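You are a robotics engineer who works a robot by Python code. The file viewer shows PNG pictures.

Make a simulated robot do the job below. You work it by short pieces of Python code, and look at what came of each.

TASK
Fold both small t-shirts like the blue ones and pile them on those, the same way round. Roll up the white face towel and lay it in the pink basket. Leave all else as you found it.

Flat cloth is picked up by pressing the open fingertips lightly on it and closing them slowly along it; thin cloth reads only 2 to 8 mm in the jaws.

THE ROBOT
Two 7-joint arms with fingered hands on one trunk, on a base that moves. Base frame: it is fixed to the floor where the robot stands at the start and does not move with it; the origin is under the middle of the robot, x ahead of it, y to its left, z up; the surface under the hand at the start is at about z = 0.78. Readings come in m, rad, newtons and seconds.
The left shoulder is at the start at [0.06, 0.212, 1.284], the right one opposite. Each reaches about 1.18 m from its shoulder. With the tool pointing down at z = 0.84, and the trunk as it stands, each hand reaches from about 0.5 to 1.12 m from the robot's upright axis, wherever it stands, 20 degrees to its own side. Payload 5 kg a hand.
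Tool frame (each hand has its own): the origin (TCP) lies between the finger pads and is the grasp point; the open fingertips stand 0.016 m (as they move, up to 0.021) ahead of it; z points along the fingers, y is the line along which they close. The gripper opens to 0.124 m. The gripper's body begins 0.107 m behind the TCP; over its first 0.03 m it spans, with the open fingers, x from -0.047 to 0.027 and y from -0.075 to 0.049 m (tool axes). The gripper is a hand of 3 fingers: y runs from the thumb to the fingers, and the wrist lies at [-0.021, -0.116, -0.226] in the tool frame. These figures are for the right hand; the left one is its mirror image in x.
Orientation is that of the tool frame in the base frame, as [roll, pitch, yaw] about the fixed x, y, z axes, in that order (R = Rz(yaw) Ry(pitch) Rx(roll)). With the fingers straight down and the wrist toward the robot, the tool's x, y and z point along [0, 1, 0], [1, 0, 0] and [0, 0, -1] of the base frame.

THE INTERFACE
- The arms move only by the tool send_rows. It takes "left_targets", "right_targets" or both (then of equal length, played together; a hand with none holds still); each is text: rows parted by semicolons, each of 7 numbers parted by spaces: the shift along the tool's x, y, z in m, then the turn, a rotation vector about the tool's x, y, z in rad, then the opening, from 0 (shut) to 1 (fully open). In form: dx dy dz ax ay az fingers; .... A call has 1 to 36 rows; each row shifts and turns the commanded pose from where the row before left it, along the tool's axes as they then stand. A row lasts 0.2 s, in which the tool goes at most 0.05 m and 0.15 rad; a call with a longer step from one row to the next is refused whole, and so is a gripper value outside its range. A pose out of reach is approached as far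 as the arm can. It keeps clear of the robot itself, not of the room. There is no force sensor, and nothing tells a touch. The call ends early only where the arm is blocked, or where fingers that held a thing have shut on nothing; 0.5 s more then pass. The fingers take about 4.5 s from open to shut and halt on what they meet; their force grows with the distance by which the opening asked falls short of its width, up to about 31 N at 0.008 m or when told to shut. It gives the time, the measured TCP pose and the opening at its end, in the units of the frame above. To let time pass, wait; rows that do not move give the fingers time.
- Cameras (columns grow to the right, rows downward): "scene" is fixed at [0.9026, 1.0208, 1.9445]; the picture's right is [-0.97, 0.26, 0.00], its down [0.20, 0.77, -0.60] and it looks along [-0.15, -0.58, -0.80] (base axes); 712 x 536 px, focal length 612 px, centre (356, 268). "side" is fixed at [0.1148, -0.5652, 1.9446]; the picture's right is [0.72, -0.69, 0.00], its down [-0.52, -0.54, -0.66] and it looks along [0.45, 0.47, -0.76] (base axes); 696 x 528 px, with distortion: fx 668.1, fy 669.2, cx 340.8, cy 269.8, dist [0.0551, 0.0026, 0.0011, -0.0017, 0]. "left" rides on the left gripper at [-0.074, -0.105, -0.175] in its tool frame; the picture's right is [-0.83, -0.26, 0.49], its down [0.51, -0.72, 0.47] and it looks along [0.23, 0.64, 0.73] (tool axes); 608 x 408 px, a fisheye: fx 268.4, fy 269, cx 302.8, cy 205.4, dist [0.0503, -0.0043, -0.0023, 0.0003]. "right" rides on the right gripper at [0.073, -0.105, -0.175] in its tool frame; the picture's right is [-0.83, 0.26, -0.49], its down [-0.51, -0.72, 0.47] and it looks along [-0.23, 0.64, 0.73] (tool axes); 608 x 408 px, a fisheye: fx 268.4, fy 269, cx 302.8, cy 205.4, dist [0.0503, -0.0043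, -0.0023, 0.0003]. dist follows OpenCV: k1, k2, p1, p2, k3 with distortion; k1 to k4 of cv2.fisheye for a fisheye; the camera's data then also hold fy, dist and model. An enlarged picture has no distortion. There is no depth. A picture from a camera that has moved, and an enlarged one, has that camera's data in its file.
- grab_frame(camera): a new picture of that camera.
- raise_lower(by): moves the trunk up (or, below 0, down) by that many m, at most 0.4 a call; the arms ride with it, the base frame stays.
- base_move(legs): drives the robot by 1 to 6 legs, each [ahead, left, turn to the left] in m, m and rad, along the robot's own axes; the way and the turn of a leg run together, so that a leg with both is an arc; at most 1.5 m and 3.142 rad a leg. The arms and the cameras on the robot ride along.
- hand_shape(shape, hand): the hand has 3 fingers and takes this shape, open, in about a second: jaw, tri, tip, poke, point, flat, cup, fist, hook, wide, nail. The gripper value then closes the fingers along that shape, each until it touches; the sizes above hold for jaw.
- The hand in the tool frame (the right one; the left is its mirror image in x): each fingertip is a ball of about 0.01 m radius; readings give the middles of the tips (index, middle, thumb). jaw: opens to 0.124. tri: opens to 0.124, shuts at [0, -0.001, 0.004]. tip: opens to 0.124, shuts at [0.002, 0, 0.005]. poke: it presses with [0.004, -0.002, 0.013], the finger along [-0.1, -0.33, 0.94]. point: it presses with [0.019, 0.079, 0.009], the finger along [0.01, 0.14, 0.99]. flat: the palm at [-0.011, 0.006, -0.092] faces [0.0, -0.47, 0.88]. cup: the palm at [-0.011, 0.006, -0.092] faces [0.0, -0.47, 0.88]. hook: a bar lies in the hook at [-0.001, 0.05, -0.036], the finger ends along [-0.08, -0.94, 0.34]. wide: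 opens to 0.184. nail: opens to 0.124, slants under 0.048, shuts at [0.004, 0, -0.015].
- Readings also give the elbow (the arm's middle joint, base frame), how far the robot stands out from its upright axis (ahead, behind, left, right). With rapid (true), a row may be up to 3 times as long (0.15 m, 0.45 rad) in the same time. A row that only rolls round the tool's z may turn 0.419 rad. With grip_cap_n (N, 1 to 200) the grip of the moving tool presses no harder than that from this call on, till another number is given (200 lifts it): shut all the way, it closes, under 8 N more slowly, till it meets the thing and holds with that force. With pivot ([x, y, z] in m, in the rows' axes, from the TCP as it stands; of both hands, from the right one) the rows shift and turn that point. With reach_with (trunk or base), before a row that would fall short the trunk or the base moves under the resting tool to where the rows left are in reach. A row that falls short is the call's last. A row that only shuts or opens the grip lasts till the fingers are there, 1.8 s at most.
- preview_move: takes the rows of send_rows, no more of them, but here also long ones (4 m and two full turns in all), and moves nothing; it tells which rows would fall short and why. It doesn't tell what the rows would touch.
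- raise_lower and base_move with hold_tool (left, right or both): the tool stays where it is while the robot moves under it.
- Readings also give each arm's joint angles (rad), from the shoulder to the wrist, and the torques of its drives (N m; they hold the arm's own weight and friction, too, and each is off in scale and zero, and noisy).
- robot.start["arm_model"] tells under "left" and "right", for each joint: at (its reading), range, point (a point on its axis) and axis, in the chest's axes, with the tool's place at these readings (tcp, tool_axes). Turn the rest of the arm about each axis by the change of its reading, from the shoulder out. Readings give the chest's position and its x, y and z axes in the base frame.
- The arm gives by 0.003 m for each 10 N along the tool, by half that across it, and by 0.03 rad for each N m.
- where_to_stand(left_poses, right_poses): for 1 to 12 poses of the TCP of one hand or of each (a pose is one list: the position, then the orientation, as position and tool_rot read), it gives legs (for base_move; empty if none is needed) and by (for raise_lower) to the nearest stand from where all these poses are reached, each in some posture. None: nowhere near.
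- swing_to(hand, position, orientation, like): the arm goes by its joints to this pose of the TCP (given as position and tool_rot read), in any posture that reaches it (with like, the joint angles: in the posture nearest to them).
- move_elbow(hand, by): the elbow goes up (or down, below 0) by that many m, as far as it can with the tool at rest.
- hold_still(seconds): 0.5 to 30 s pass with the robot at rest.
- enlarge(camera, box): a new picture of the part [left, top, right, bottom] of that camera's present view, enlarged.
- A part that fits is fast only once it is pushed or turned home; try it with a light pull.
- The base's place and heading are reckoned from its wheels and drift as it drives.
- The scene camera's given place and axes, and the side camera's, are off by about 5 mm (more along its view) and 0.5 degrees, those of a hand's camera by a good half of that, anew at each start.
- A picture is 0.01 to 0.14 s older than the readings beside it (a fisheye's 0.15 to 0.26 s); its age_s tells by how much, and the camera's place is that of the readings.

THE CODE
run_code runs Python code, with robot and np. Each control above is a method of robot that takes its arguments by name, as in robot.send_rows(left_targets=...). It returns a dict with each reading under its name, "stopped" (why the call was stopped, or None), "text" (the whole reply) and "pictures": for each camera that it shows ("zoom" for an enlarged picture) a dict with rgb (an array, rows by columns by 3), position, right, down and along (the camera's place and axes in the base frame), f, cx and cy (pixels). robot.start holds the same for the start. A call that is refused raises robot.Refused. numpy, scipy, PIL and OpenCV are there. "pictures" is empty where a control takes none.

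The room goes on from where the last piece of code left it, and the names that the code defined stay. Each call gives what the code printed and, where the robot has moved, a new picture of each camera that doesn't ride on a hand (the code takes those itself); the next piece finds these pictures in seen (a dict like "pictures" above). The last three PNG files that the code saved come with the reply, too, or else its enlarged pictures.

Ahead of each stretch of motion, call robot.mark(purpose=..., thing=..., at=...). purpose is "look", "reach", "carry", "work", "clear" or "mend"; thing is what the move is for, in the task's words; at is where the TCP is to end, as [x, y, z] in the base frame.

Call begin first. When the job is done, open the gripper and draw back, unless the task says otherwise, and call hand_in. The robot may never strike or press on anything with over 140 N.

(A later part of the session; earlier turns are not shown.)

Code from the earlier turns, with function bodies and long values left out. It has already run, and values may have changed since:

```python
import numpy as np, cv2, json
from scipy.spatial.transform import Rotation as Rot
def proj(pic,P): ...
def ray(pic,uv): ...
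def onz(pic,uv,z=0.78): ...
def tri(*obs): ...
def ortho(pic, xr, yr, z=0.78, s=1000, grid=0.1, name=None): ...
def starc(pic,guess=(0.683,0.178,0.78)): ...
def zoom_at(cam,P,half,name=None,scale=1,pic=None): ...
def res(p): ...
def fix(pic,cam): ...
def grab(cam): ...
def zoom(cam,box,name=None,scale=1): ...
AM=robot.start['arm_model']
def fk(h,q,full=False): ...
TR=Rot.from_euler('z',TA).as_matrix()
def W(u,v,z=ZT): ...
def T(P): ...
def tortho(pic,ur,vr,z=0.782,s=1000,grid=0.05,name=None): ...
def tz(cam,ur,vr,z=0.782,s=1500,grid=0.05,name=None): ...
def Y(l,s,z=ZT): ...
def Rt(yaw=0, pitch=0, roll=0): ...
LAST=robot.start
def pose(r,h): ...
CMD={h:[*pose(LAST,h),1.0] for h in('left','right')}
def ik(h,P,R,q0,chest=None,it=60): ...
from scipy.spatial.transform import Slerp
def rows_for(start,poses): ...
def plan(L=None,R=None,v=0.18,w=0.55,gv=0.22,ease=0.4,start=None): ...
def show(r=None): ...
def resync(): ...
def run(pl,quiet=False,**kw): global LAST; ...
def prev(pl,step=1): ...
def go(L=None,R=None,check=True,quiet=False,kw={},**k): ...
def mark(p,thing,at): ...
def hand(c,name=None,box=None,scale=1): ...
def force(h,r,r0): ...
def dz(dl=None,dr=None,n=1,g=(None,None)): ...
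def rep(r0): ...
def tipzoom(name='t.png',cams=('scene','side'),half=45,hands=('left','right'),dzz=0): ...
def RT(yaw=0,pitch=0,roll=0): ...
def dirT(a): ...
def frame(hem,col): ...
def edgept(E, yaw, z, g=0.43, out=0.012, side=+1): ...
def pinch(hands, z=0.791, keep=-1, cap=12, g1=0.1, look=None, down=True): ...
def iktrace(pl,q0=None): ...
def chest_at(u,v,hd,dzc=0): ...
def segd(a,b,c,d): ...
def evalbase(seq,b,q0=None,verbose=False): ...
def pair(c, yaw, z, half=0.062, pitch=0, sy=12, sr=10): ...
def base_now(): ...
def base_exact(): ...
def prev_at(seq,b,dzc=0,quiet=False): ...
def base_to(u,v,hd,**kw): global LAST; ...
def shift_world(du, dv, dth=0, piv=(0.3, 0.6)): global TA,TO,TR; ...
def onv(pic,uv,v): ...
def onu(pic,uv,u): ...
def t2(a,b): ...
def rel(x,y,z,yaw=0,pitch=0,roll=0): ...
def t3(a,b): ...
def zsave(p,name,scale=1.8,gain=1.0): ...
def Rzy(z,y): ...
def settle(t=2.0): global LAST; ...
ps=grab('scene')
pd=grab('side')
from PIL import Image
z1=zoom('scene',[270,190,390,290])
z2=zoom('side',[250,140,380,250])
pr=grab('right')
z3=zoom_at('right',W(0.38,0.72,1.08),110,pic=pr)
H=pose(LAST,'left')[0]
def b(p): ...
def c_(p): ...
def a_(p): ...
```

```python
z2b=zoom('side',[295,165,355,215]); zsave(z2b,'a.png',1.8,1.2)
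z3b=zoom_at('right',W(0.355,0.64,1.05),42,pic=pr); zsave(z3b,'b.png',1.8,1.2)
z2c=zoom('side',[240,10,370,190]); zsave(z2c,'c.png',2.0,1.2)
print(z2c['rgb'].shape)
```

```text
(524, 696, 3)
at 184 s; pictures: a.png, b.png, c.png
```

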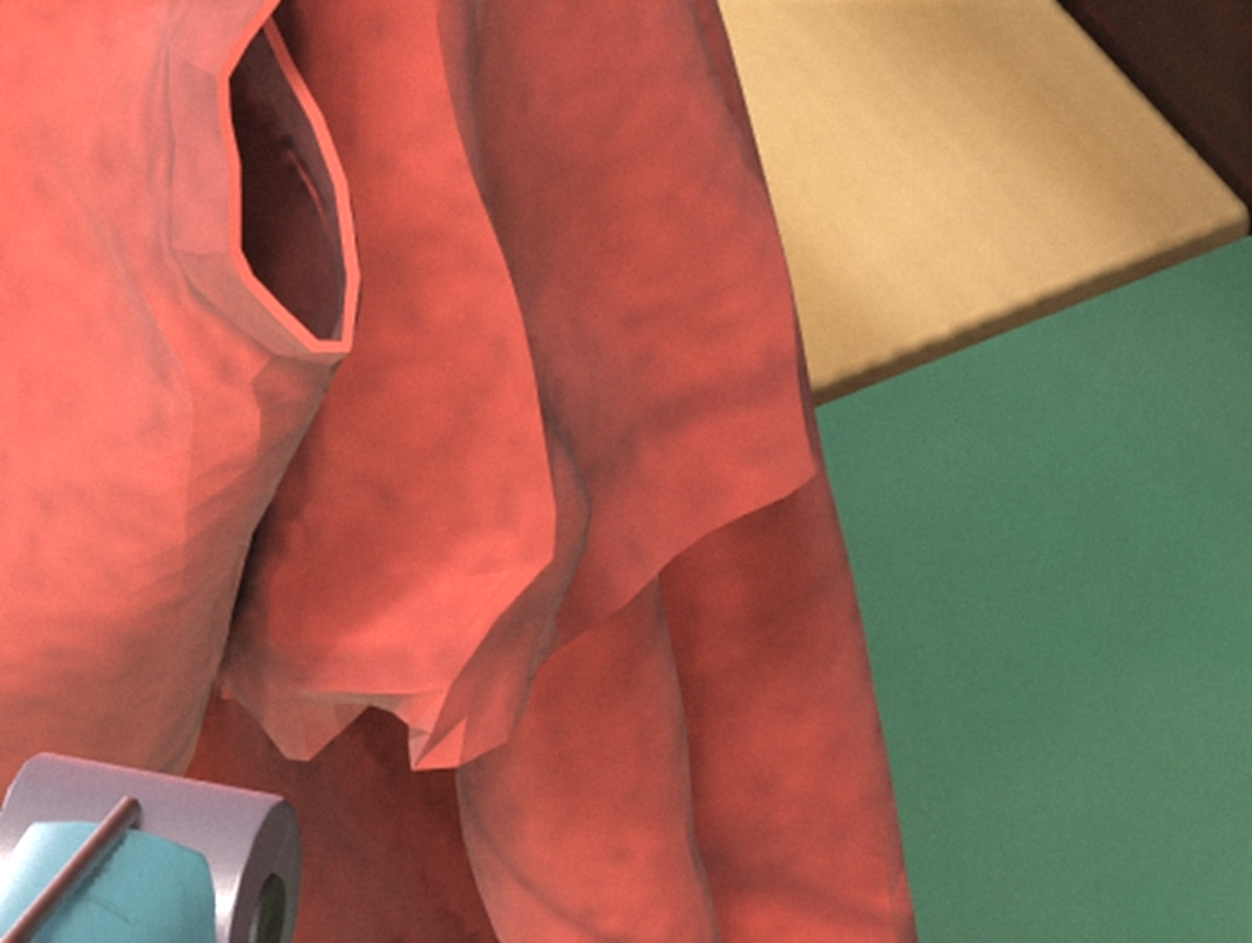

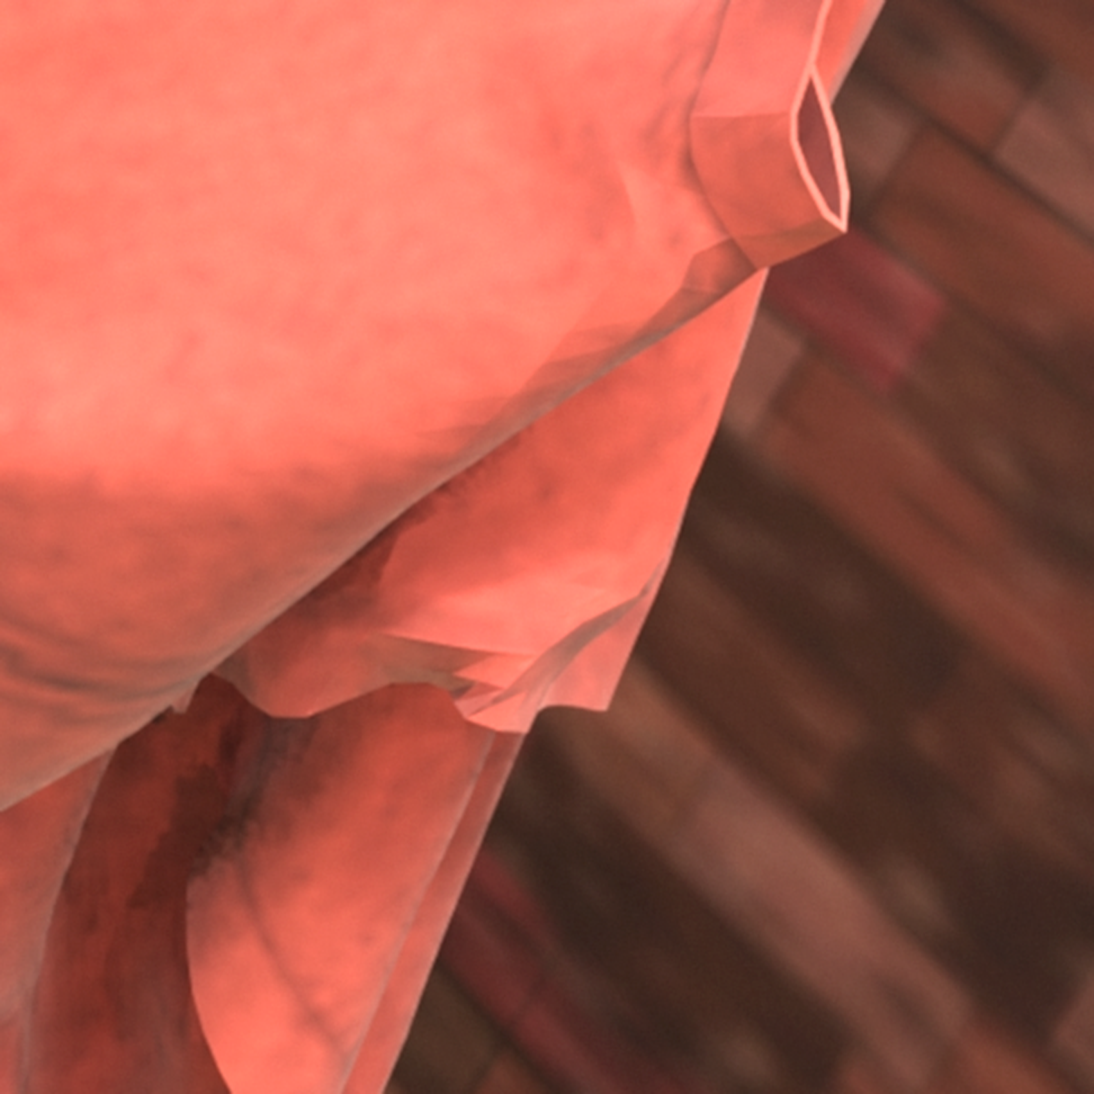

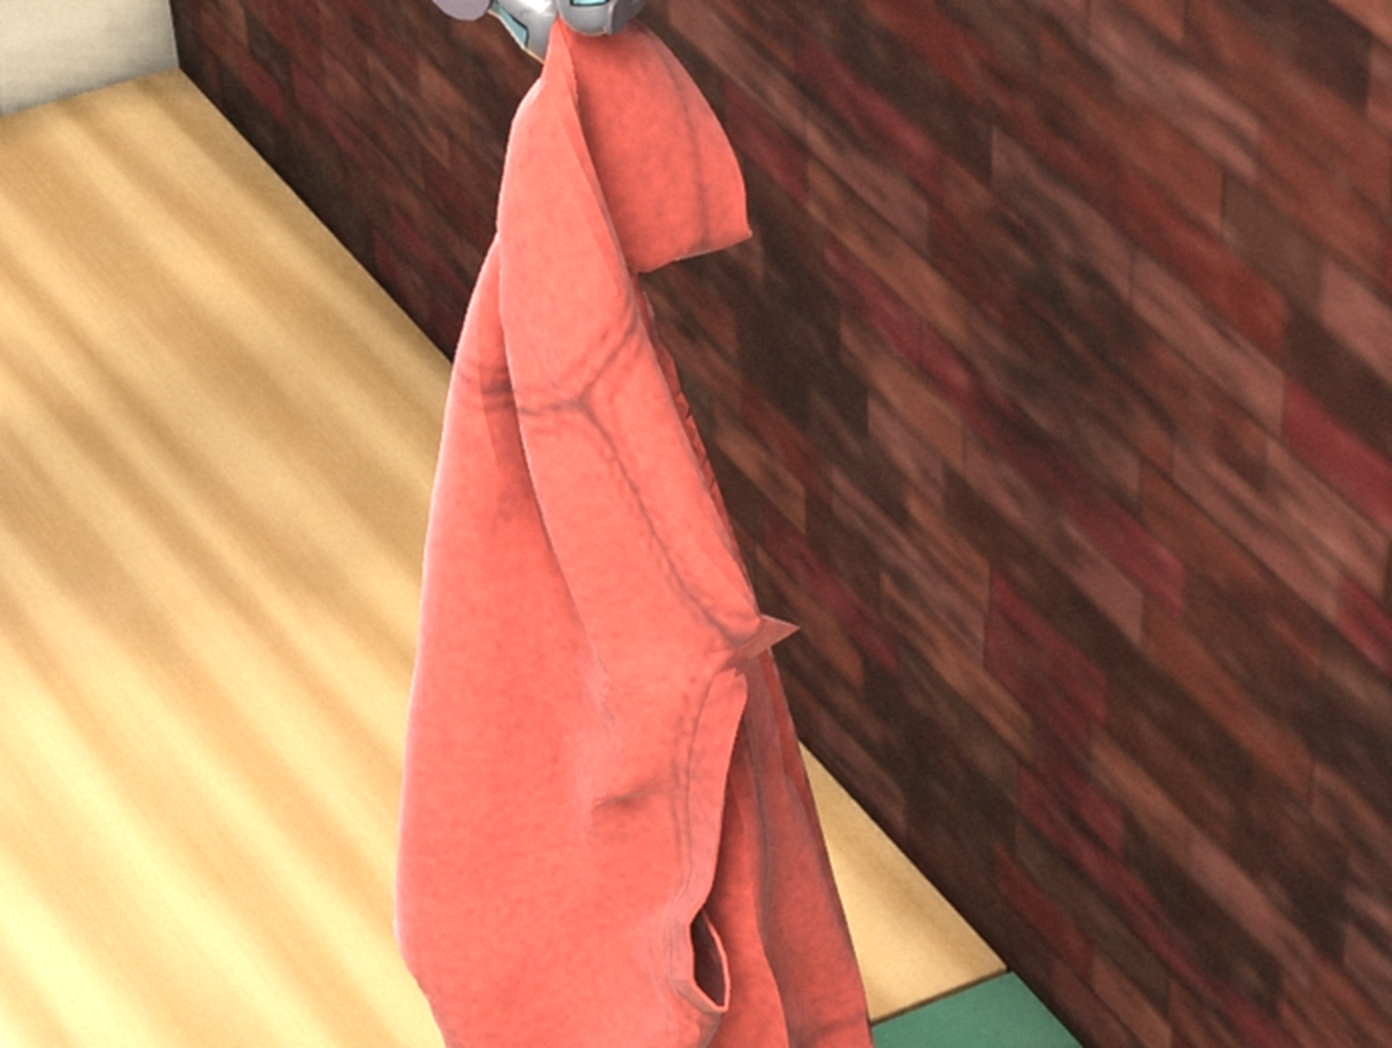

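```python
print(np.round(AM['left']['range'],2).tolist()); print(np.round(AM['right']['range'],2).tolist())
def RY(yaw,tilt=0,az=0):
    # cloth yaw 'yaw', tool z tilted by 'tilt' toward table azimuth az
    ax=TR@np.array([np.sin(np.radians(az)),-np.cos(np.radians(az)),0])
    return Rot.from_rotvec(ax*np.radians(tilt)).as_matrix()@RT(yaw,0)
print(TR.T@RY(0,50,0)[:,2], TR.T@RT(0,50)[:,2])
path=[(0.53,0.768,1.32),(0.45,0.768,1.255),(0.36,0.768,1.175),(0.26,0.768,1.075),(0.15,0.768,0.975),(0.06,0.768,0.885),(0.012,0.768,0.83),(0.12,0.768,0.92),(0.27,0.768,0.92),(0.38,0.768,0.812)]
rg=np.array(AM['left']['range'])
def trial(Rs,path=path,h='left'):
    q=np.array(LAST[h+'_joint angles']);P0,R0=CMD[h][:2];em=[];mg=9
    for P,R in zip(path,Rs):
        P=W(*P);sl=Slerp([0,1],Rot.from_matrix([R0,R]))
        for s in (0.25,0.5,0.75,1):
            q,e,pts=ik(h,P0+(P-P0)*s,sl(s).as_matrix(),q,it=40)
        em.append(round(e*1000));P0,R0=P,R
    return em,q.round(2)
for yaw in (-75,-90,-110,-130):
  for az in (0,-30,-60,30):
    for t0,t1 in((60,30),(45,10),(75,45)):
        tl=np.r_[np.linspace(t0,t1,7),t1,t1,t1]
        em,q=trial([RY(yaw,t,az) for t in tl])
        if max(em)<15: print(yaw,az,t0,t1,em,q)
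```

```text
[[-1.15, 2.97], [-0.4, 2.57], [-2.57, 2.57], [0.03, 2.51], [-2.86, 2.86], [-2.01, 2.01], [-3.0, 3.0]]
[[-1.15, 2.97], [-0.4, 2.57], [-2.57, 2.57], [0.03, 2.51], [-2.86, 2.86], [-2.01, 2.01], [-3.0, 3.0]]
[ 7.66044443e-01  2.47501264e-17 -6.42787610e-01] [ 7.66044443e-01 -2.26101343e-18 -6.42787610e-01]
-75 0 60 30 [0, 0, 0, 0, 0, 0, 0, 0, 0, 0] [ 1.33  0.79 -1.17  1.4   1.63 -0.59 -1.26]
-75 0 45 10 [0, 0, 0, 0, 0, 0, 0, 0, 0, 0] [ 1.45  0.67 -1.2   1.17  1.74 -0.95 -1.18]
-75 0 75 45 [0, 0, 0, 0, 0, 0, 0, 0, 0, 0] [ 1.24  0.84 -1.16  1.49  1.61 -0.31 -1.42]
-75 -30 60 30 [0, 0, 0, 0, 0, 0, 0, 0, 0, 0] [ 1.15  0.68 -0.81  1.23  1.89 -0.84 -1.57]
-75 -30 45 10 [0, 0, 0, 0, 0, 0, 0, 0, 0, 0] [ 1.38  0.64 -1.05  1.11  1.77 -1.02 -1.25]
-75 -30 75 45 [0, 0, 0, 0, 0, 0, 0, 0, 0, 0] [ 0.98  0.62 -0.58  1.23  2.03 -0.82 -1.92]
-75 -60 60 30 [0, 0, 0, 0, 0, 0, 0, 0, 0, 0] [ 1.2   0.58 -0.73  0.98  2.03 -1.11 -1.61]
-75 -60 45 10 [0, 0, 0, 0, 0, 0, 0, 0, 0, 0] [ 1.36  0.6  -0.98  1.02  1.8  -1.12 -1.29]
-75 -60 75 45 [0, 0, 0, 0, 0, 0, 0, 0, 0, 0] [ 1.12  0.51 -0.55  0.87  2.18 -1.21 -1.85]
-75 30 60 30 [0, 0, 0, 0, 0, 0, 0, 0, 0, 0] [ 1.57  0.77 -1.49  1.44  1.27 -0.64 -0.81]
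-75 30 45 10 [0, 0, 0, 0, 0, 0, 0, 0, 0, 0] [ 1.54  0.67 -1.34  1.18  1.72 -0.92 -1.1 ]
-75 30 75 45 [0, 0, 0, 0, 0, 0, 0, 0, 0, 0] [ 1.53  0.8  -1.54  1.57  0.72 -0.57 -0.45]
-90 0 60 30 [0, 0, 0, 0, 0, 0, 0, 0, 0, 0] [ 1.36  0.74 -1.15  1.33  1.68 -0.79 -1.53]
-90 0 45 10 [0, 0, 0, 0, 0, 0, 0, 0, 0, 0] [ 1.48  0.6  -1.18  1.04  1.79 -1.14 -1.47]
-90 0 75 45 [0, 0, 0, 0, 0, 0, 0, 0, 0, 0] [ 1.27  0.81 -1.14  1.45  1.62 -0.52 -1.64]
-90 -30 60 30 [0, 0, 0, 0, 0, 0, 0, 0, 0, 0] [ 1.22  0.64 -0.83  1.14  1.88 -1.02 -1.79]
-90 -30 45 10 [0, 0, 0, 0, 0, 0, 0, 0, 0, 0] [ 1.42  0.57 -1.05  0.98  1.8  -1.21 -1.53]
-90 -30 75 45 [0, 0, 0, 0, 0, 0, 0, 0, 0, 0] [ 1.05  0.62 -0.63  1.18  1.98 -0.97 -2.08]
-90 30 60 30 [0, 0, 0, 0, 0, 0, 0, 0, 0, 0] [ 1.57  0.72 -1.45  1.37  1.44 -0.81 -1.17]
-90 30 45 10 [0, 0, 0, 0, 0, 0, 0, 0, 0, 0] [ 1.55  0.6  -1.31  1.05  1.78 -1.11 -1.4 ]
-90 30 75 45 [0, 0, 0, 0, 0, 0, 0, 0, 0, 0] [ 1.59  0.76 -1.56  1.52  1.   -0.67 -0.87]
-110 0 60 30 [0, 0, 0, 0, 0, 0, 0, 0, 0, 0] [ 1.43  0.69 -1.18  1.24  1.69 -1.02 -1.81]
-110 0 45 10 [0, 0, 0, 0, 0, 0, 0, 0, 0, 0] [ 1.54  0.5  -1.21  0.87  1.81 -1.37 -1.81]
-110 0 75 45 [0, 0, 0, 0, 0, 0, 0, 0, 0, 0] [ 1.35  0.78 -1.18  1.41  1.58 -0.75 -1.85]
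-110 -30 60 30 [0, 0, 0, 0, 0, 0, 0, 0, 0, 0] [ 1.31  0.6  -0.9   1.04  1.84 -1.23 -2.05]
-110 -30 45 10 [0, 0, 0, 0, 0, 0, 0, 0, 0, 0] [ 1.5   0.47 -1.09  0.79  1.8  -1.44 -1.87]
-110 -30 75 45 [0, 0, 0, 0, 0, 0, 0, 0, 0, 0] [ 1.15  0.62 -0.72  1.13  1.9  -1.12 -2.27]
-110 30 60 30 [0, 0, 0, 0, 0, 0, 0, 0, 0, 0] [ 1.6   0.64 -1.45  1.25  1.53 -1.04 -1.53]
-110 30 45 10 [0, 0, 0, 0, 0, 0, 0, 0, 0, 0] [ 1.59  0.49 -1.33  0.87  1.81 -1.35 -1.75]
-110 30 75 45 [0, 0, 0, 0, 0, 0, 0, 0, 0, 0] [ 1.64  0.7  -1.57  1.45  1.2  -0.87 -1.29]
-130 0 60 30 [0, 0, 0, 0, 0, 0, 0, 0, 0, 0] [ 1.51  0.63 -1.26  1.17  1.65 -1.2  -2.05]
-130 0 45 10 [0, 0, 0, 0, 0, 0, 0, 0, 0, 0] [ 1.6   0.4  -1.28  0.7   1.77 -1.56 -2.13]
-130 0 75 45 [0, 0, 0, 0, 0, 0, 0, 0, 0, 0] [ 1.44  0.74 -1.27  1.38  1.51 -0.93 -2.02]
-130 -30 60 30 [0, 0, 0, 0, 0, 0, 0, 0, 0, 0] [ 1.4   0.56 -1.    0.98  1.78 -1.38 -2.29]
-130 -30 45 10 [13, 0, 0, 0, 0, 0, 0, 0, 0, 0] [ 1.58  0.37 -1.17  0.6   1.76 -1.62 -2.21]
-130 -30 75 45 [0, 0, 0, 0, 0, 0, 0, 0, 0, 0] [ 1.25  0.62 -0.84  1.12  1.8  -1.23 -2.46]
-130 30 60 30 [0, 0, 0, 0, 0, 0, 0, 0, 0, 0] [ 1.65  0.56 -1.49  1.15  1.55 -1.25 -1.82]
-130 30 45 10 [0, 0, 0, 0, 0, 0, 0, 0, 0, 0] [ 1.64  0.38 -1.38  0.69  1.78 -1.55 -2.08]
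-130 30 75 45 [0, 0, 0, 0, 0, 0, 0, 0, 0, 0] [ 1.68  0.62 -1.61  1.36  1.28 -1.07 -1.59]
at 184 s; pictures: none, as the robot has not moved
```

```python
for yaw in (-150,-165,-180):
  for az in (0,30):
    for t0,t1 in((60,30),(70,40)):
        tl=np.r_[np.linspace(t0,t1,7),t1,t1,t1]
        em,q=trial([RY(yaw,t,az) for t in tl]); print(yaw,az,t0,t1,em,q)
RG=Rzy((0.2,0.9,-0.38),(1,0,0))
B0=W(0.353,0.637,1.04)
Ppre=B0-0.07*RG[:,2]
pl=plan(R=[(Ppre,RG,0.42)],v=0.15)
iktrace(pl); print(T(Ppre))
z3b_old=z3b; z3_old=z3
if prev(pl):
    mark('reach','red t-shirt hem corner',B0)
    run(pl); 
    pr2=grab('right'); zr=zoom_at('right',B0,70,pic=pr2); zsave(zr,'a.png',1.8,1.2)
    zs=zoom('side',[280,150,380,240]); zsave(zs,'b.png',1.8,1.2)
```

```text
-150 0 60 30 [0, 0, 0, 0, 0, 0, 0, 0, 0, 0] [ 1.58  0.57 -1.35  1.12  1.58 -1.34 -2.27]
-150 0 70 40 [0, 0, 0, 0, 0, 0, 0, 0, 0, 0] [ 1.55  0.65 -1.36  1.29  1.48 -1.17 -2.21]
-150 30 60 30 [0, 0, 0, 0, 0, 0, 0, 0, 0, 0] [ 1.69  0.47 -1.56  1.06  1.52 -1.41 -2.08]
-150 30 70 40 [0, 0, 0, 0, 0, 0, 0, 0, 0, 0] [ 1.71  0.52 -1.64  1.22  1.37 -1.3  -1.93]
-165 0 60 30 [0, 0, 0, 0, 0, 0, 0, 0, 0, 0] [ 1.63  0.53 -1.43  1.11  1.51 -1.42 -2.42]
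-165 0 70 40 [0, 0, 0, 0, 0, 0, 0, 0, 0, 0] [ 1.61  0.62 -1.45  1.29  1.4  -1.25 -2.34]
-165 30 60 30 [0, 0, 0, 0, 0, 0, 0, 0, 0, 0] [ 1.73  0.42 -1.64  1.02  1.49 -1.5  -2.26]
-165 30 70 40 [0, 0, 0, 0, 0, 0, 0, 0, 0, 0] [ 1.74  0.46 -1.69  1.17  1.34 -1.41 -2.1 ]
-180 0 60 30 [0, 0, 0, 0, 0, 0, 0, 0, 0, 0] [ 1.67  0.5  -1.52  1.12  1.44 -1.48 -2.57]
-180 0 70 40 [0, 0, 0, 0, 0, 0, 0, 0, 0, 0] [ 1.66  0.59 -1.55  1.29  1.33 -1.32 -2.46]
-180 30 60 30 [0, 0, 0, 0, 0, 0, 0, 0, 0, 0] [ 1.71  0.37 -1.63  1.    1.37 -1.61 -2.45]
-180 30 70 40 [0, 0, 0, 0, 0, 0, 0, 0, 0, 0] [ 1.76  0.41 -1.75  1.14  1.29 -1.51 -2.27]
right [ 1.37  0.76 -1.15  1.86  0.4  -0.51  2.06] maxerr 0.0002 elbow [ 0.19 -0.35  1.09] wrist [ 0.52 -0.06  1.12]
[0.33896063 0.57382286 1.06667479]
14 rows; every row is in reach
left T [0.3598 0.7304 1.3998] err [-0.1  0.5 -0.2] rot 0.007 w 0.0024 tipz [1.4043 1.3997 1.3931] q [1.8, 0.83, -0.85, 1.45, 2.02, -0.92, -0.35]
right T [0.3389 0.5739 1.0667] err [-0.   0.1  0. ] rot 0.007 w 0.0502 tipz [1.0759 1.0545 1.063 ] q [1.38, 0.76, -1.15, 1.87, 0.39, -0.51, 2.07]
t 187.4 stopped None
at 187 s; pictures: scene, side, a.png, b.png
```

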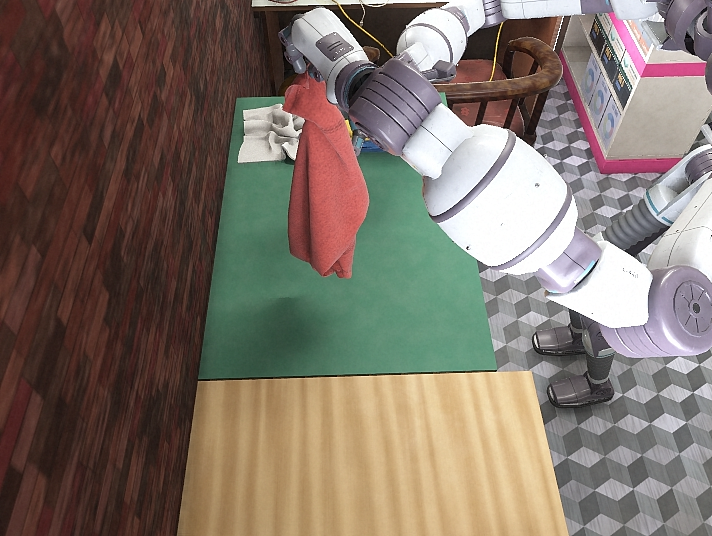

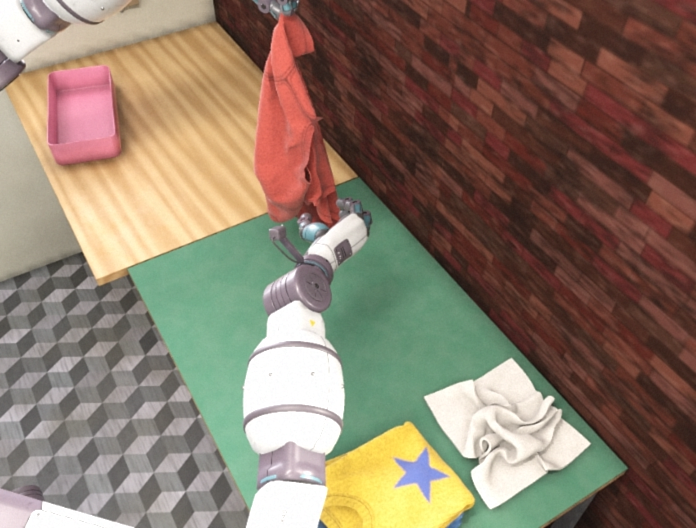

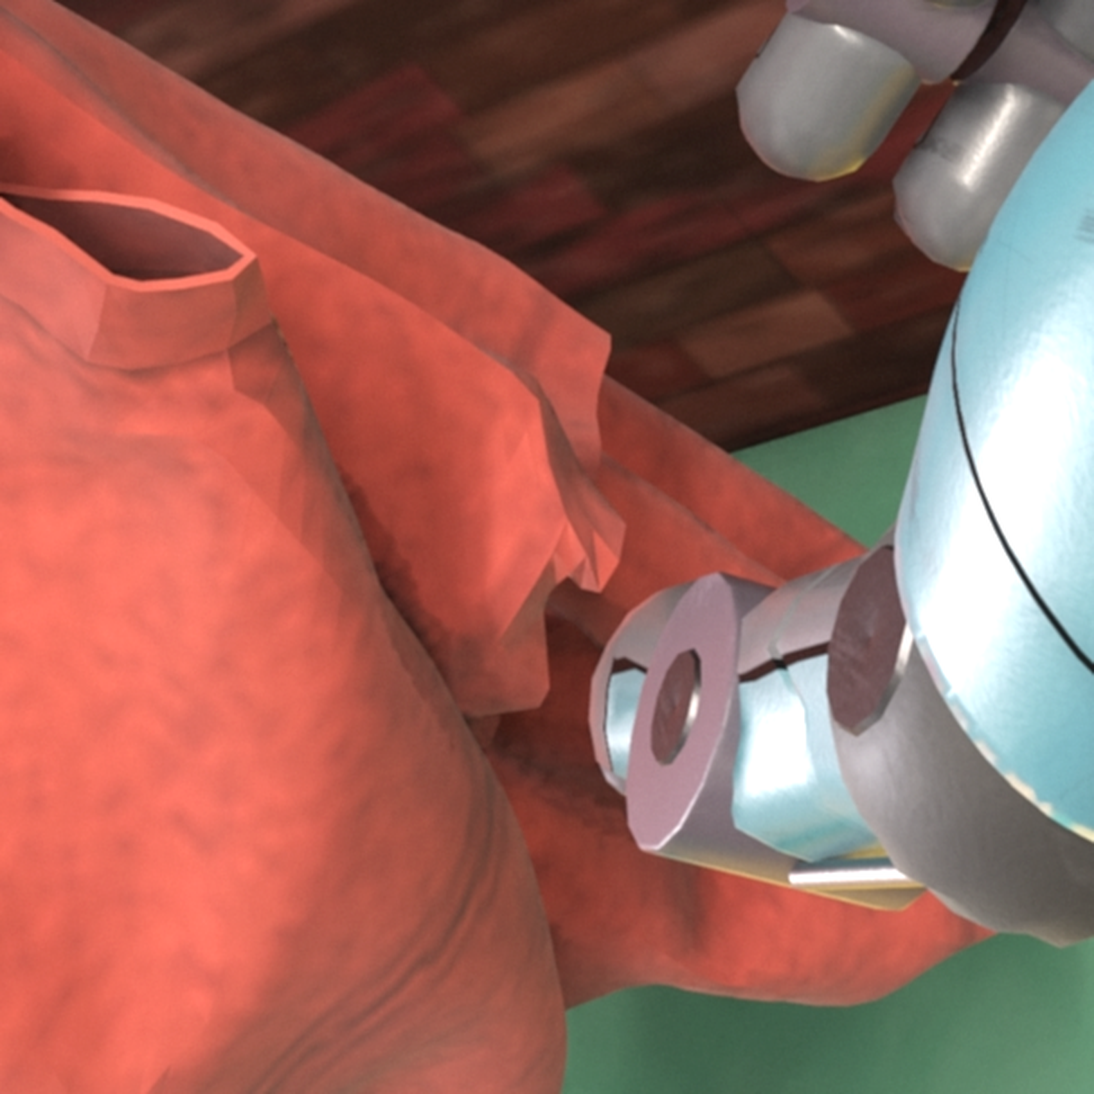

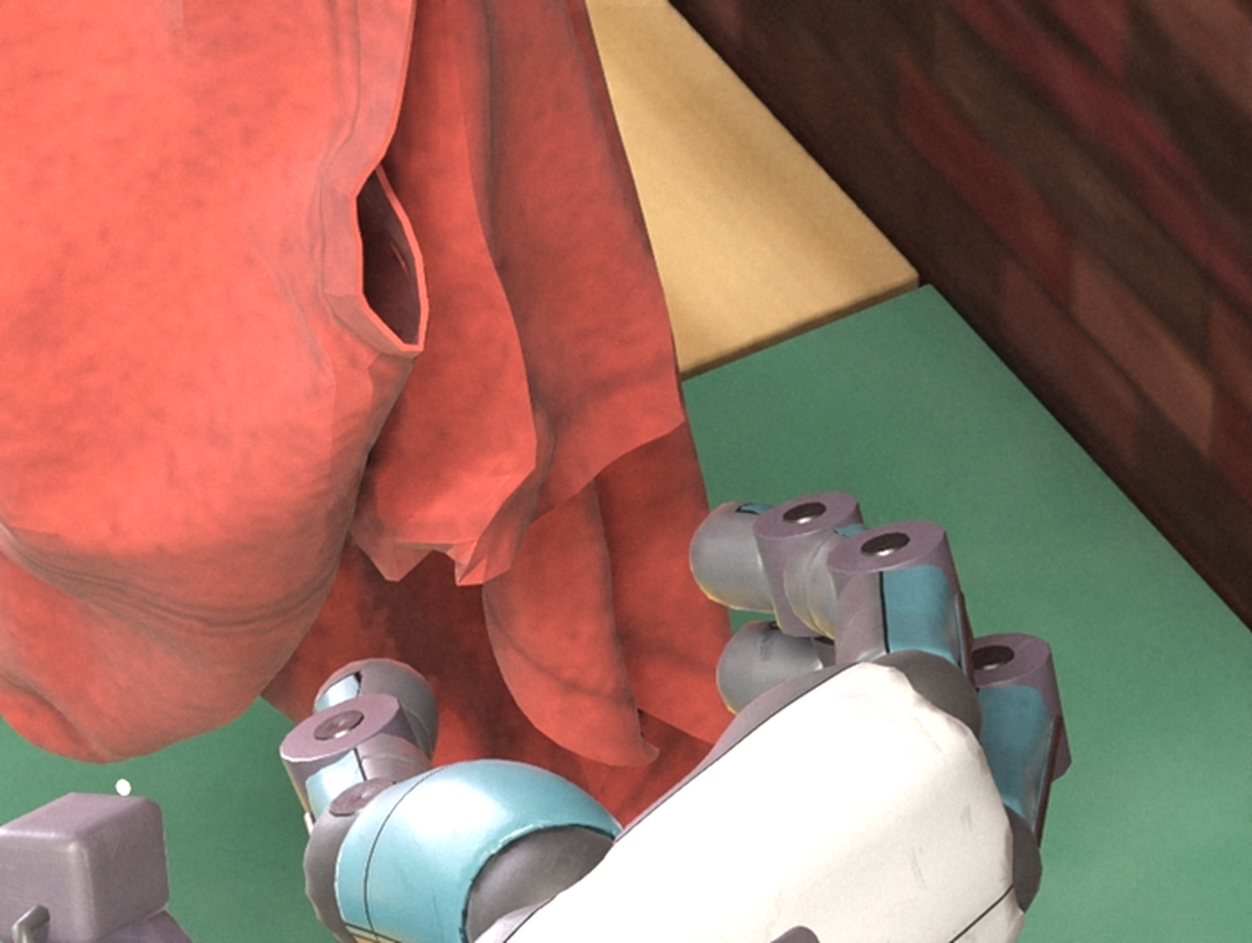

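```python
P,R=pose(LAST,'right');tips=P+np.array(LAST['right_fingertips'])@R.T
print('side tips',(proj(zs,tips)*1.8).round(),'hand tips',(proj(zr,tips)*1.8).round())
s=1/1.8
F=dict(B=((470,720),(598,592),(457,585)),Bb=((525,733),(625,528),(485,583)),F=((290,715),(540,705),(393,580)),kink=((660,575),(540,395),(533,470)),B2=((608,710),(600,470),(537,515)),collar=((846,230),(255,255),(420,348)),A=(None,(610,338),(685,420)))
off=np.array([742,553])-proj(zs,tips[0])*1.8; print(off, np.array([378,708])-proj(zs,tips[2])*1.8)
for n,(p1,p2,p3) in F.items():
    o2=(zr,np.array(p2)*s);o3=(zs,(np.array(p3)-off)*s)
    if p1:
        o1=(z3b_old,np.array(p1)*s);Q,e=tri(o1,o2);print(n,'rr',T(Q).round(3),np.round(e,4),end=' ')
    Q2,e=tri(o2,o3);print(n,'rs',T(Q2).round(3),np.round(e,4),'tool',(R.T@(Q2-P)).round(3))
```

```text
side tips [[771. 597.]
 [792. 714.]
 [406. 759.]] hand tips [[818.  87.]
 [969. 182.]
 [711. 669.]]
[-29.28004071 -43.53627536] [-27.75081372 -50.88360875]
B rr [0.351 0.639 1.027] [0.0027 0.0027] B rs [0.351 0.642 1.026] [0.0011 0.0011] tool [-0.011 -0.004  0.079]
Bb rr [0.362 0.639 1.025] [0.0024 0.0024] Bb rs [0.35  0.628 1.038] [0.0006 0.0006] tool [-0.006 -0.001  0.062]
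F rr [0.346 0.66  1.012] [0.0027 0.0027] F rs [0.35  0.667 1.007] [0.0016 0.0016] tool [-0.019 -0.011  0.109]
kink rr [0.365 0.636 1.051] [0.0017 0.0017] kink rs [0.366 0.638 1.051] [0.0007 0.0007] tool [0.01  0.013 0.069]
B2 rr [0.364 0.633 1.036] [0.0046 0.0046] B2 rs [0.373 0.648 1.028] [0.0002 0.0002] tool [-0.007  0.016  0.088]
collar rr [0.336 0.619 1.109] [0.0026 0.0026] collar rs [0.333 0.618 1.112] [0.0005 0.0005] tool [ 0.058 -0.01   0.021]
A rs [0.418 0.671 1.013] [0.0006 0.0006] tool [-0.012  0.055  0.124]
at 187 s; pictures: none, as the robot has not moved
```

```python
def tri_curve(p,picA,picB,curveB):
    # point p in picA against a polyline in picB
    best=None
    cb=np.array(curveB,float)
    for i in range(len(cb)-1):
        for t in np.linspace(0,1,30):
            q=cb[i]*(1-t)+cb[i+1]*t;Q,e=tri((picA,np.array(p)*s),(picB,q*s))
            if best is None or e[0]<best[1]: best=(Q,e[0])
    return best
cur=np.array([(415,365),(385,420),(365,470),(350,535),(330,590),(300,650),(262,695)])-off
for p in [(275,320),(330,450),(385,590),(440,680),(490,760),(530,870),(560,980)]:
    Q,e=tri_curve(p,zr,zs,cur);print(p,T(Q).round(3),round(e,4),'tool',(R.T@(Q-P)).round(3))
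print(np.array(LAST['right_fingertips']))
```

```text
(275, 320) [0.335 0.625 1.101] 0.0011 tool [ 0.052 -0.011  0.032]
(330, 450) [0.354 0.661 1.065] 0.0008 tool [ 0.032 -0.002  0.082]
(385, 590) [0.385 0.721 1.004] 0.0005 tool [-0.001  0.013  0.166]
(440, 680) [0.361 0.696 1.006] 0.0 tool [-0.009 -0.006  0.138]
(490, 760) [0.363 0.708 0.98 ] 0.0 tool [-0.028 -0.008  0.159]
(530, 870) [0.397 0.783 0.894] 0.0 tool [-0.078  0.005  0.266]
(560, 980) [0.498 0.99  0.672] 0.0 tool [-0.204  0.047  0.557]
[[ 0.0091  0.0356  0.0049]
 [-0.0141  0.0347  0.0047]
 [ 0.0004 -0.0359  0.0036]]
at 187 s; pictures: none, as the robot has not moved
```

```python
cur=np.array([(765,268),(600,375),(450,480),(300,600),(215,670),(110,750),(0,810)])
for p in [(275,320),(330,450),(385,590),(440,680),(490,760),(530,870)]:
    Q,e=tri_curve(p,zr,z3b_old,cur);print(p,T(Q).round(3),round(e,4),'tool',(R.T@(Q-P)).round(3))
G=W(0.369,0.653,1.035)
RG2=Rzy((0.33,0.87,-0.36),(1,-0.3,0))
mid=W(0.358,0.615,1.05)
go(R=[(mid,RG2,0.40),(G,RG2,0.38)],v=0.08)
pr3=grab('right'); zr3=zoom_at('right',G,70,pic=pr3); zsave(zr3,'a.png',1.6,1.2)
zs=zoom('side',[280,150,380,240]); zsave(zs,'b.png',1.6,1.2)
```

```text
(275, 320) [0.338 0.627 1.098] 0.0023 tool [ 0.05  -0.009  0.036]
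(330, 450) [0.313 0.608 1.099] 0.0 tool [ 0.043 -0.029  0.014]
(385, 590) [0.311 0.617 1.08 ] 0.0 tool [ 0.029 -0.034  0.029]
(440, 680) [0.318 0.634 1.056] 0.0 tool [ 0.013 -0.032  0.054]
(490, 760) [0.32  0.643 1.036] 0.0 tool [-0.001 -0.034  0.071]
(530, 870) [0.309 0.639 1.029] 0.0 tool [-0.01  -0.044  0.067]
8 rows; every row is in reach
left T [0.3599 0.7304 1.3997] err [-0.   0.5 -0.3] rot 0.007 w 0.0024 tipz [1.4042 1.3996 1.393 ] q [1.81, 0.83, -0.85, 1.45, 2.02, -0.92, -0.35]
right T [0.3691 0.6527 1.0346] err [ 0.  -0.3 -0.4] rot 0.004 w 0.0478 tipz [1.0407 1.0201 1.0326] q [1.28, 0.52, -1.06, 1.77, 0.14, -0.73, 2.2]
t 189.4 stopped None
at 190 s; pictures: scene, side, a.png, b.png
```

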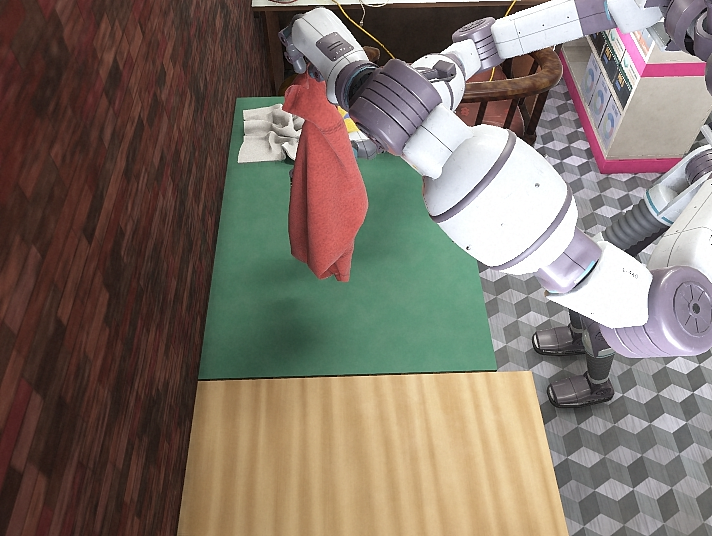

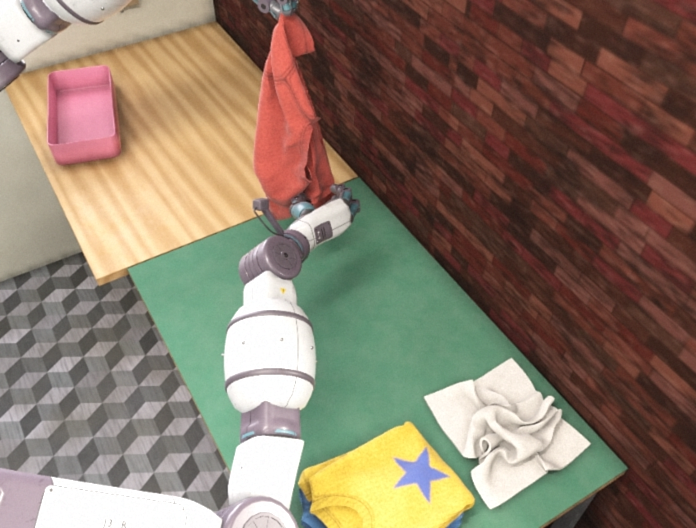

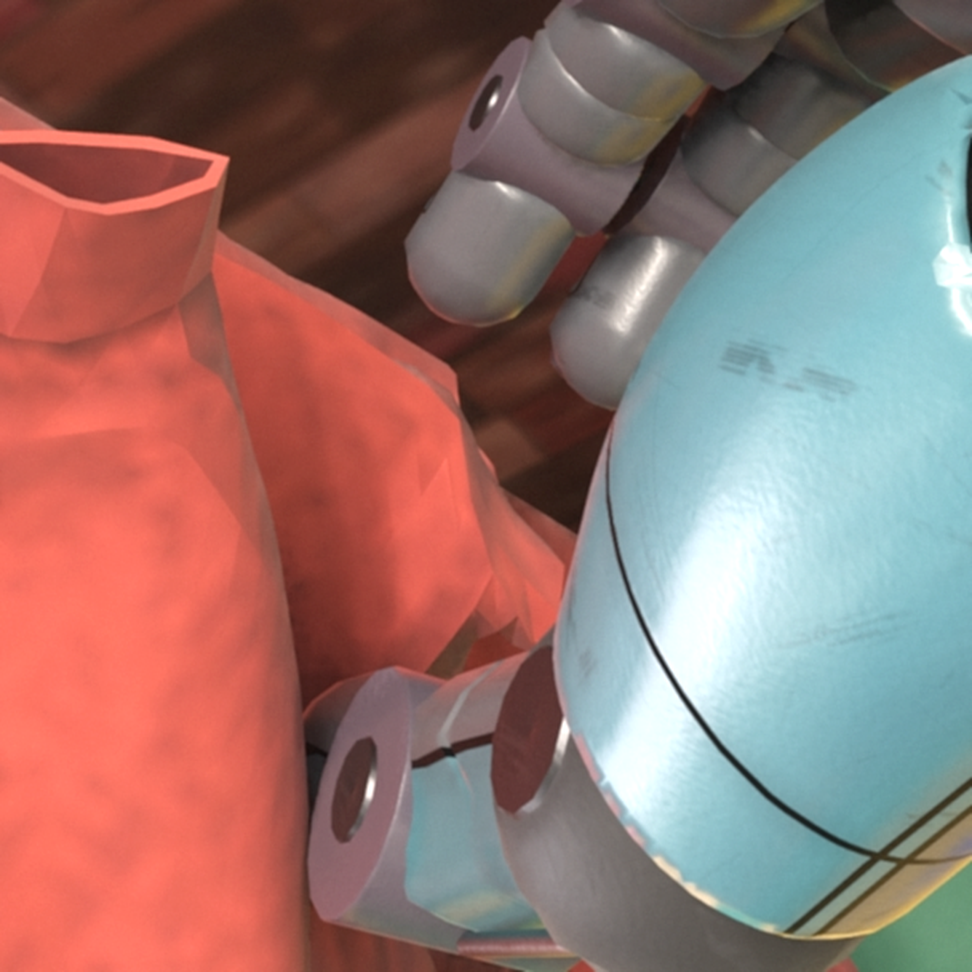

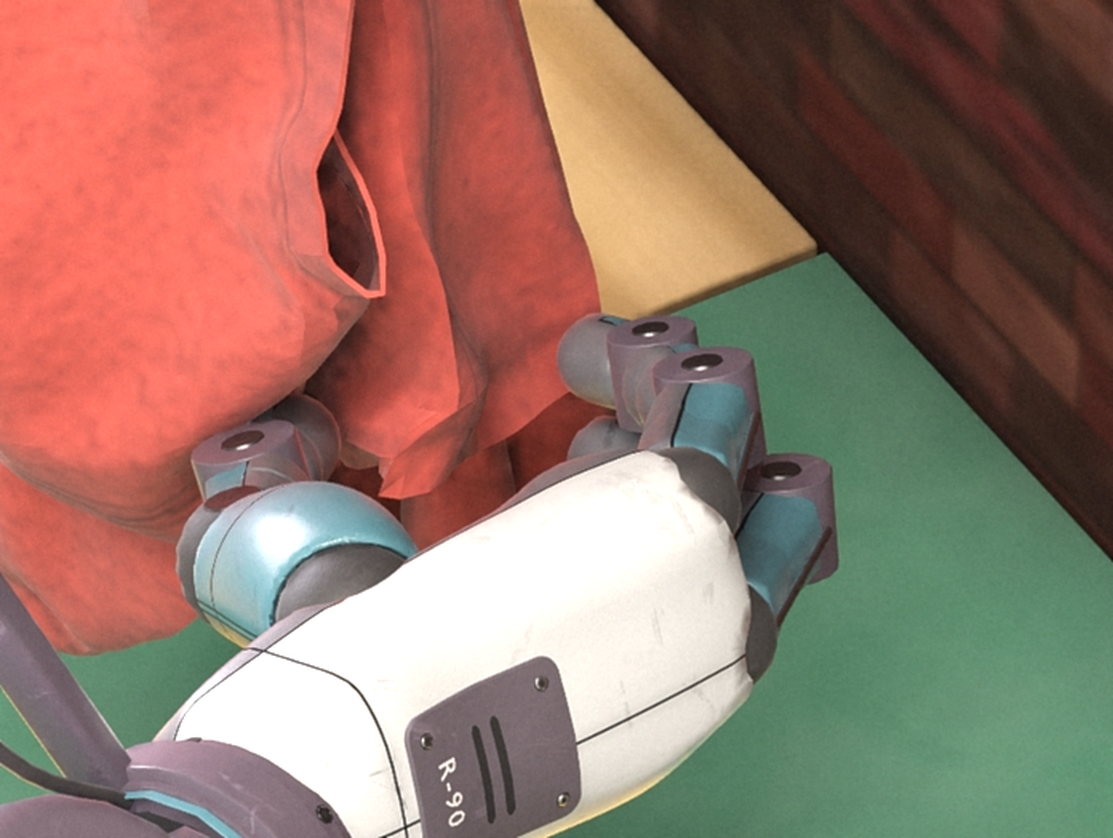

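```python
G2=W(0.367,0.656,1.041)
go(R=[(G2,None,0.10)],gv=0.2,ease=0.01,check=False,quiet=True,kw=dict(grip_cap_n=12))
run({'right':[(CMD['right'][0],CMD['right'][1],0.0)]},grip_cap_n=12)
pr3=grab('right'); zr3=zoom_at('right',G,60,pic=pr3); zsave(zr3,'a.png',1.4,1.2)
zs=zoom('side',[280,150,380,240]); zsave(zs,'b.png',1.4,1.2)
```

```text
left T [0.3599 0.7304 1.3997] err [-0.   0.5 -0.3] rot 0.007 w 0.0024 tipz [1.4042 1.3996 1.393 ] q [1.81, 0.83, -0.85, 1.45, 2.02, -0.92, -0.35]
right T [0.3676 0.6558 1.041 ] err [ 0.6 -0.3  0. ] rot 0.005 w 0.0097 tipz [1.0484 1.0264 1.0407] q [1.28, 0.52, -1.06, 1.78, 0.15, -0.74, 2.2]
t 194.9 stopped None
at 195 s; pictures: scene, side, a.png, b.png
```

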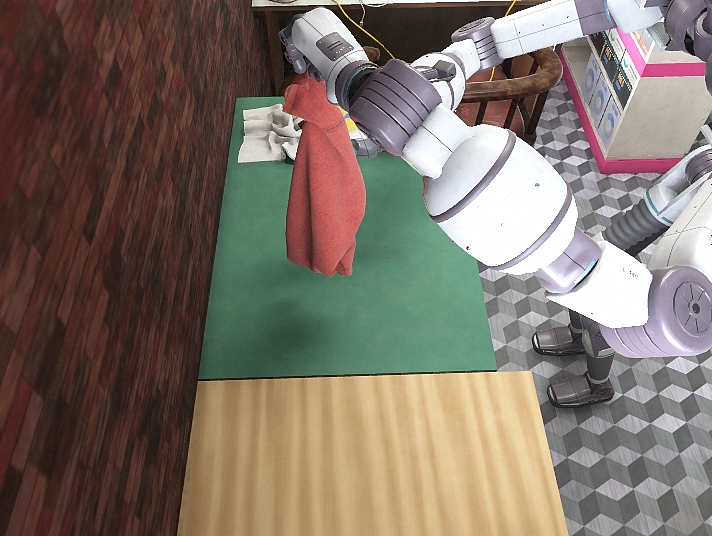

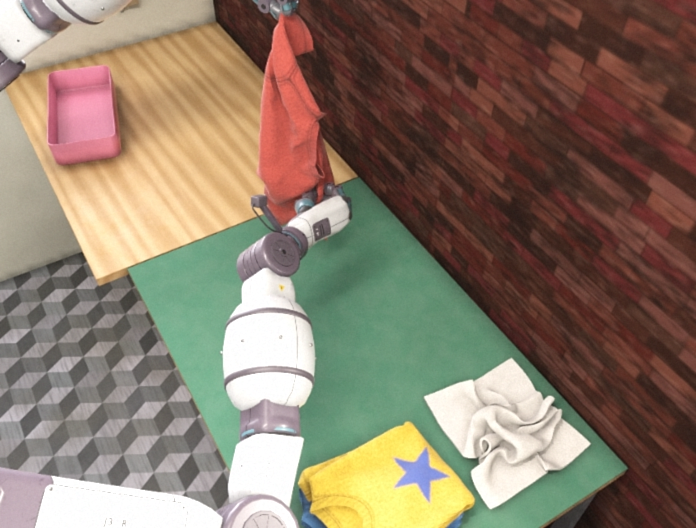

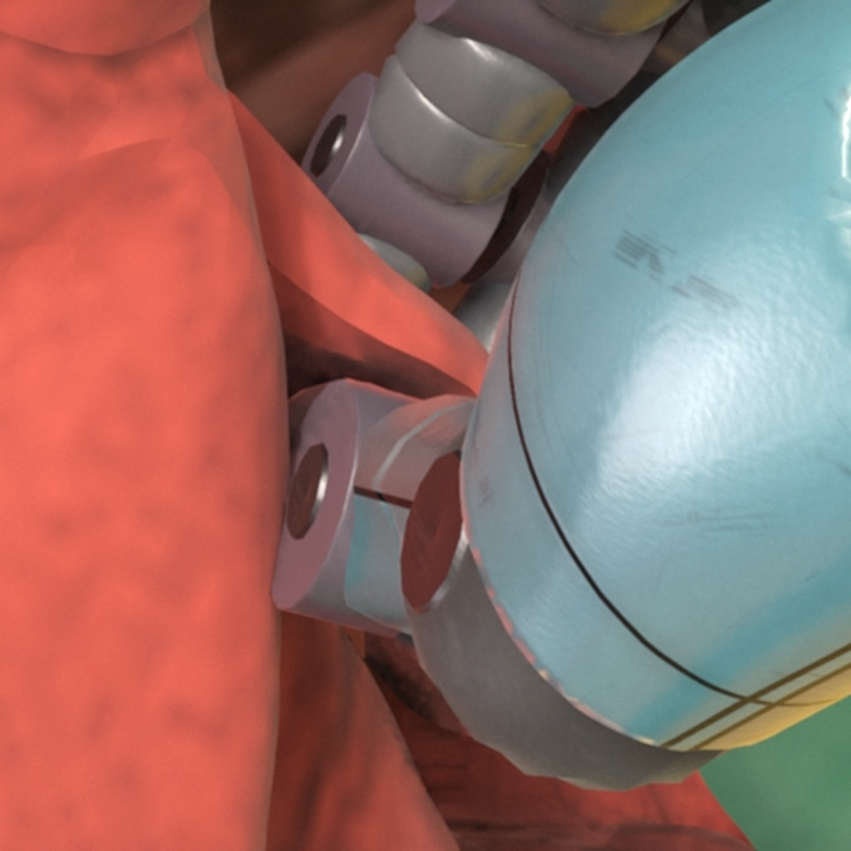

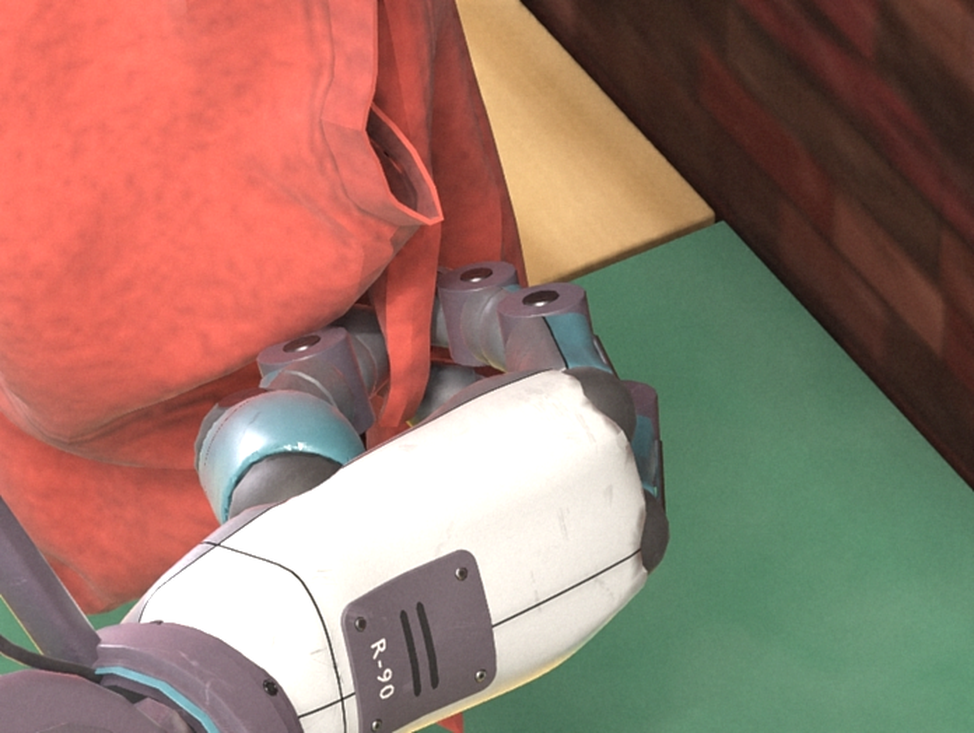

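```python
Lw=[(W(0.36,0.74,1.395),RY(-65,45,-30)),(W(0.39,0.755,1.38),RY(-100,52,-10)),(W(0.45,0.765,1.37),RY(-135,60,0)),(W(0.51,0.768,1.365),RY(-155,65,0))]
Rw=[(W(0.39,0.575,1.085),Rzy((0.35,0.78,-0.5),(1,-0.2,0.1))),(W(0.435,0.49,1.16),Rzy((0.5,0.55,-0.65),(1,0,0.5))),(W(0.48,0.435,1.24),RT(0,48,-12)),(W(0.51,0.415,1.305),RT(0,50))]
pl=plan(Lw,Rw,v=0.15,w=0.6)
print([round(float(np.linalg.norm(a[0]-b_[0])),3) for a,b_ in zip(pl['left'],pl['right'])])
iktrace(pl)
if prev(pl):
    mark('work','red t-shirt',Rw[-1][0])
    run(pl); settle(1.0)
    zs=zoom('side',[250,0,500,260]); zsave(zs,'a.png',1.8,1.1)
    zc=zoom('scene',[170,20,450,300]); zsave(zc,'b.png',1.8,1.1)
```

```text
[0.366, 0.363, 0.36, 0.357, 0.355, 0.353, 0.351, 0.349, 0.348, 0.347, 0.347, 0.347, 0.347, 0.348, 0.35, 0.351, 0.353, 0.354, 0.356, 0.357, 0.357, 0.358, 0.358]
left [ 2.12  0.52 -1.18  1.09  1.44 -1.46 -2.34] maxerr 0.0001 elbow [0.47 0.55 1.37] wrist [0.78 0.31 1.56]
right [ 1.93  0.71 -1.35  1.67  0.17 -1.03  1.31] maxerr 0.0002 elbow [ 0.26 -0.34  1.28] wrist [ 0.6  -0.06  1.36]
23 rows; every row is in reach
left T [0.5091 0.7681 1.3652] err [-0.8  0.3  0.2] rot 0.006 w 0.0024 tipz [1.3516 1.3638 1.3712] q [2.11, 0.52, -1.16, 1.09, 1.44, -1.46, -2.34]
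right T [0.5102 0.4149 1.305 ] err [ 0.2 -0.2  0. ] rot 0.003 w 0.0086 tipz [1.3116 1.3117 1.2993] q [1.93, 0.7, -1.36, 1.67, 0.17, -1.03, 1.32]
t 200.3 stopped None
at 202 s; pictures: scene, side, a.png, b.png
```

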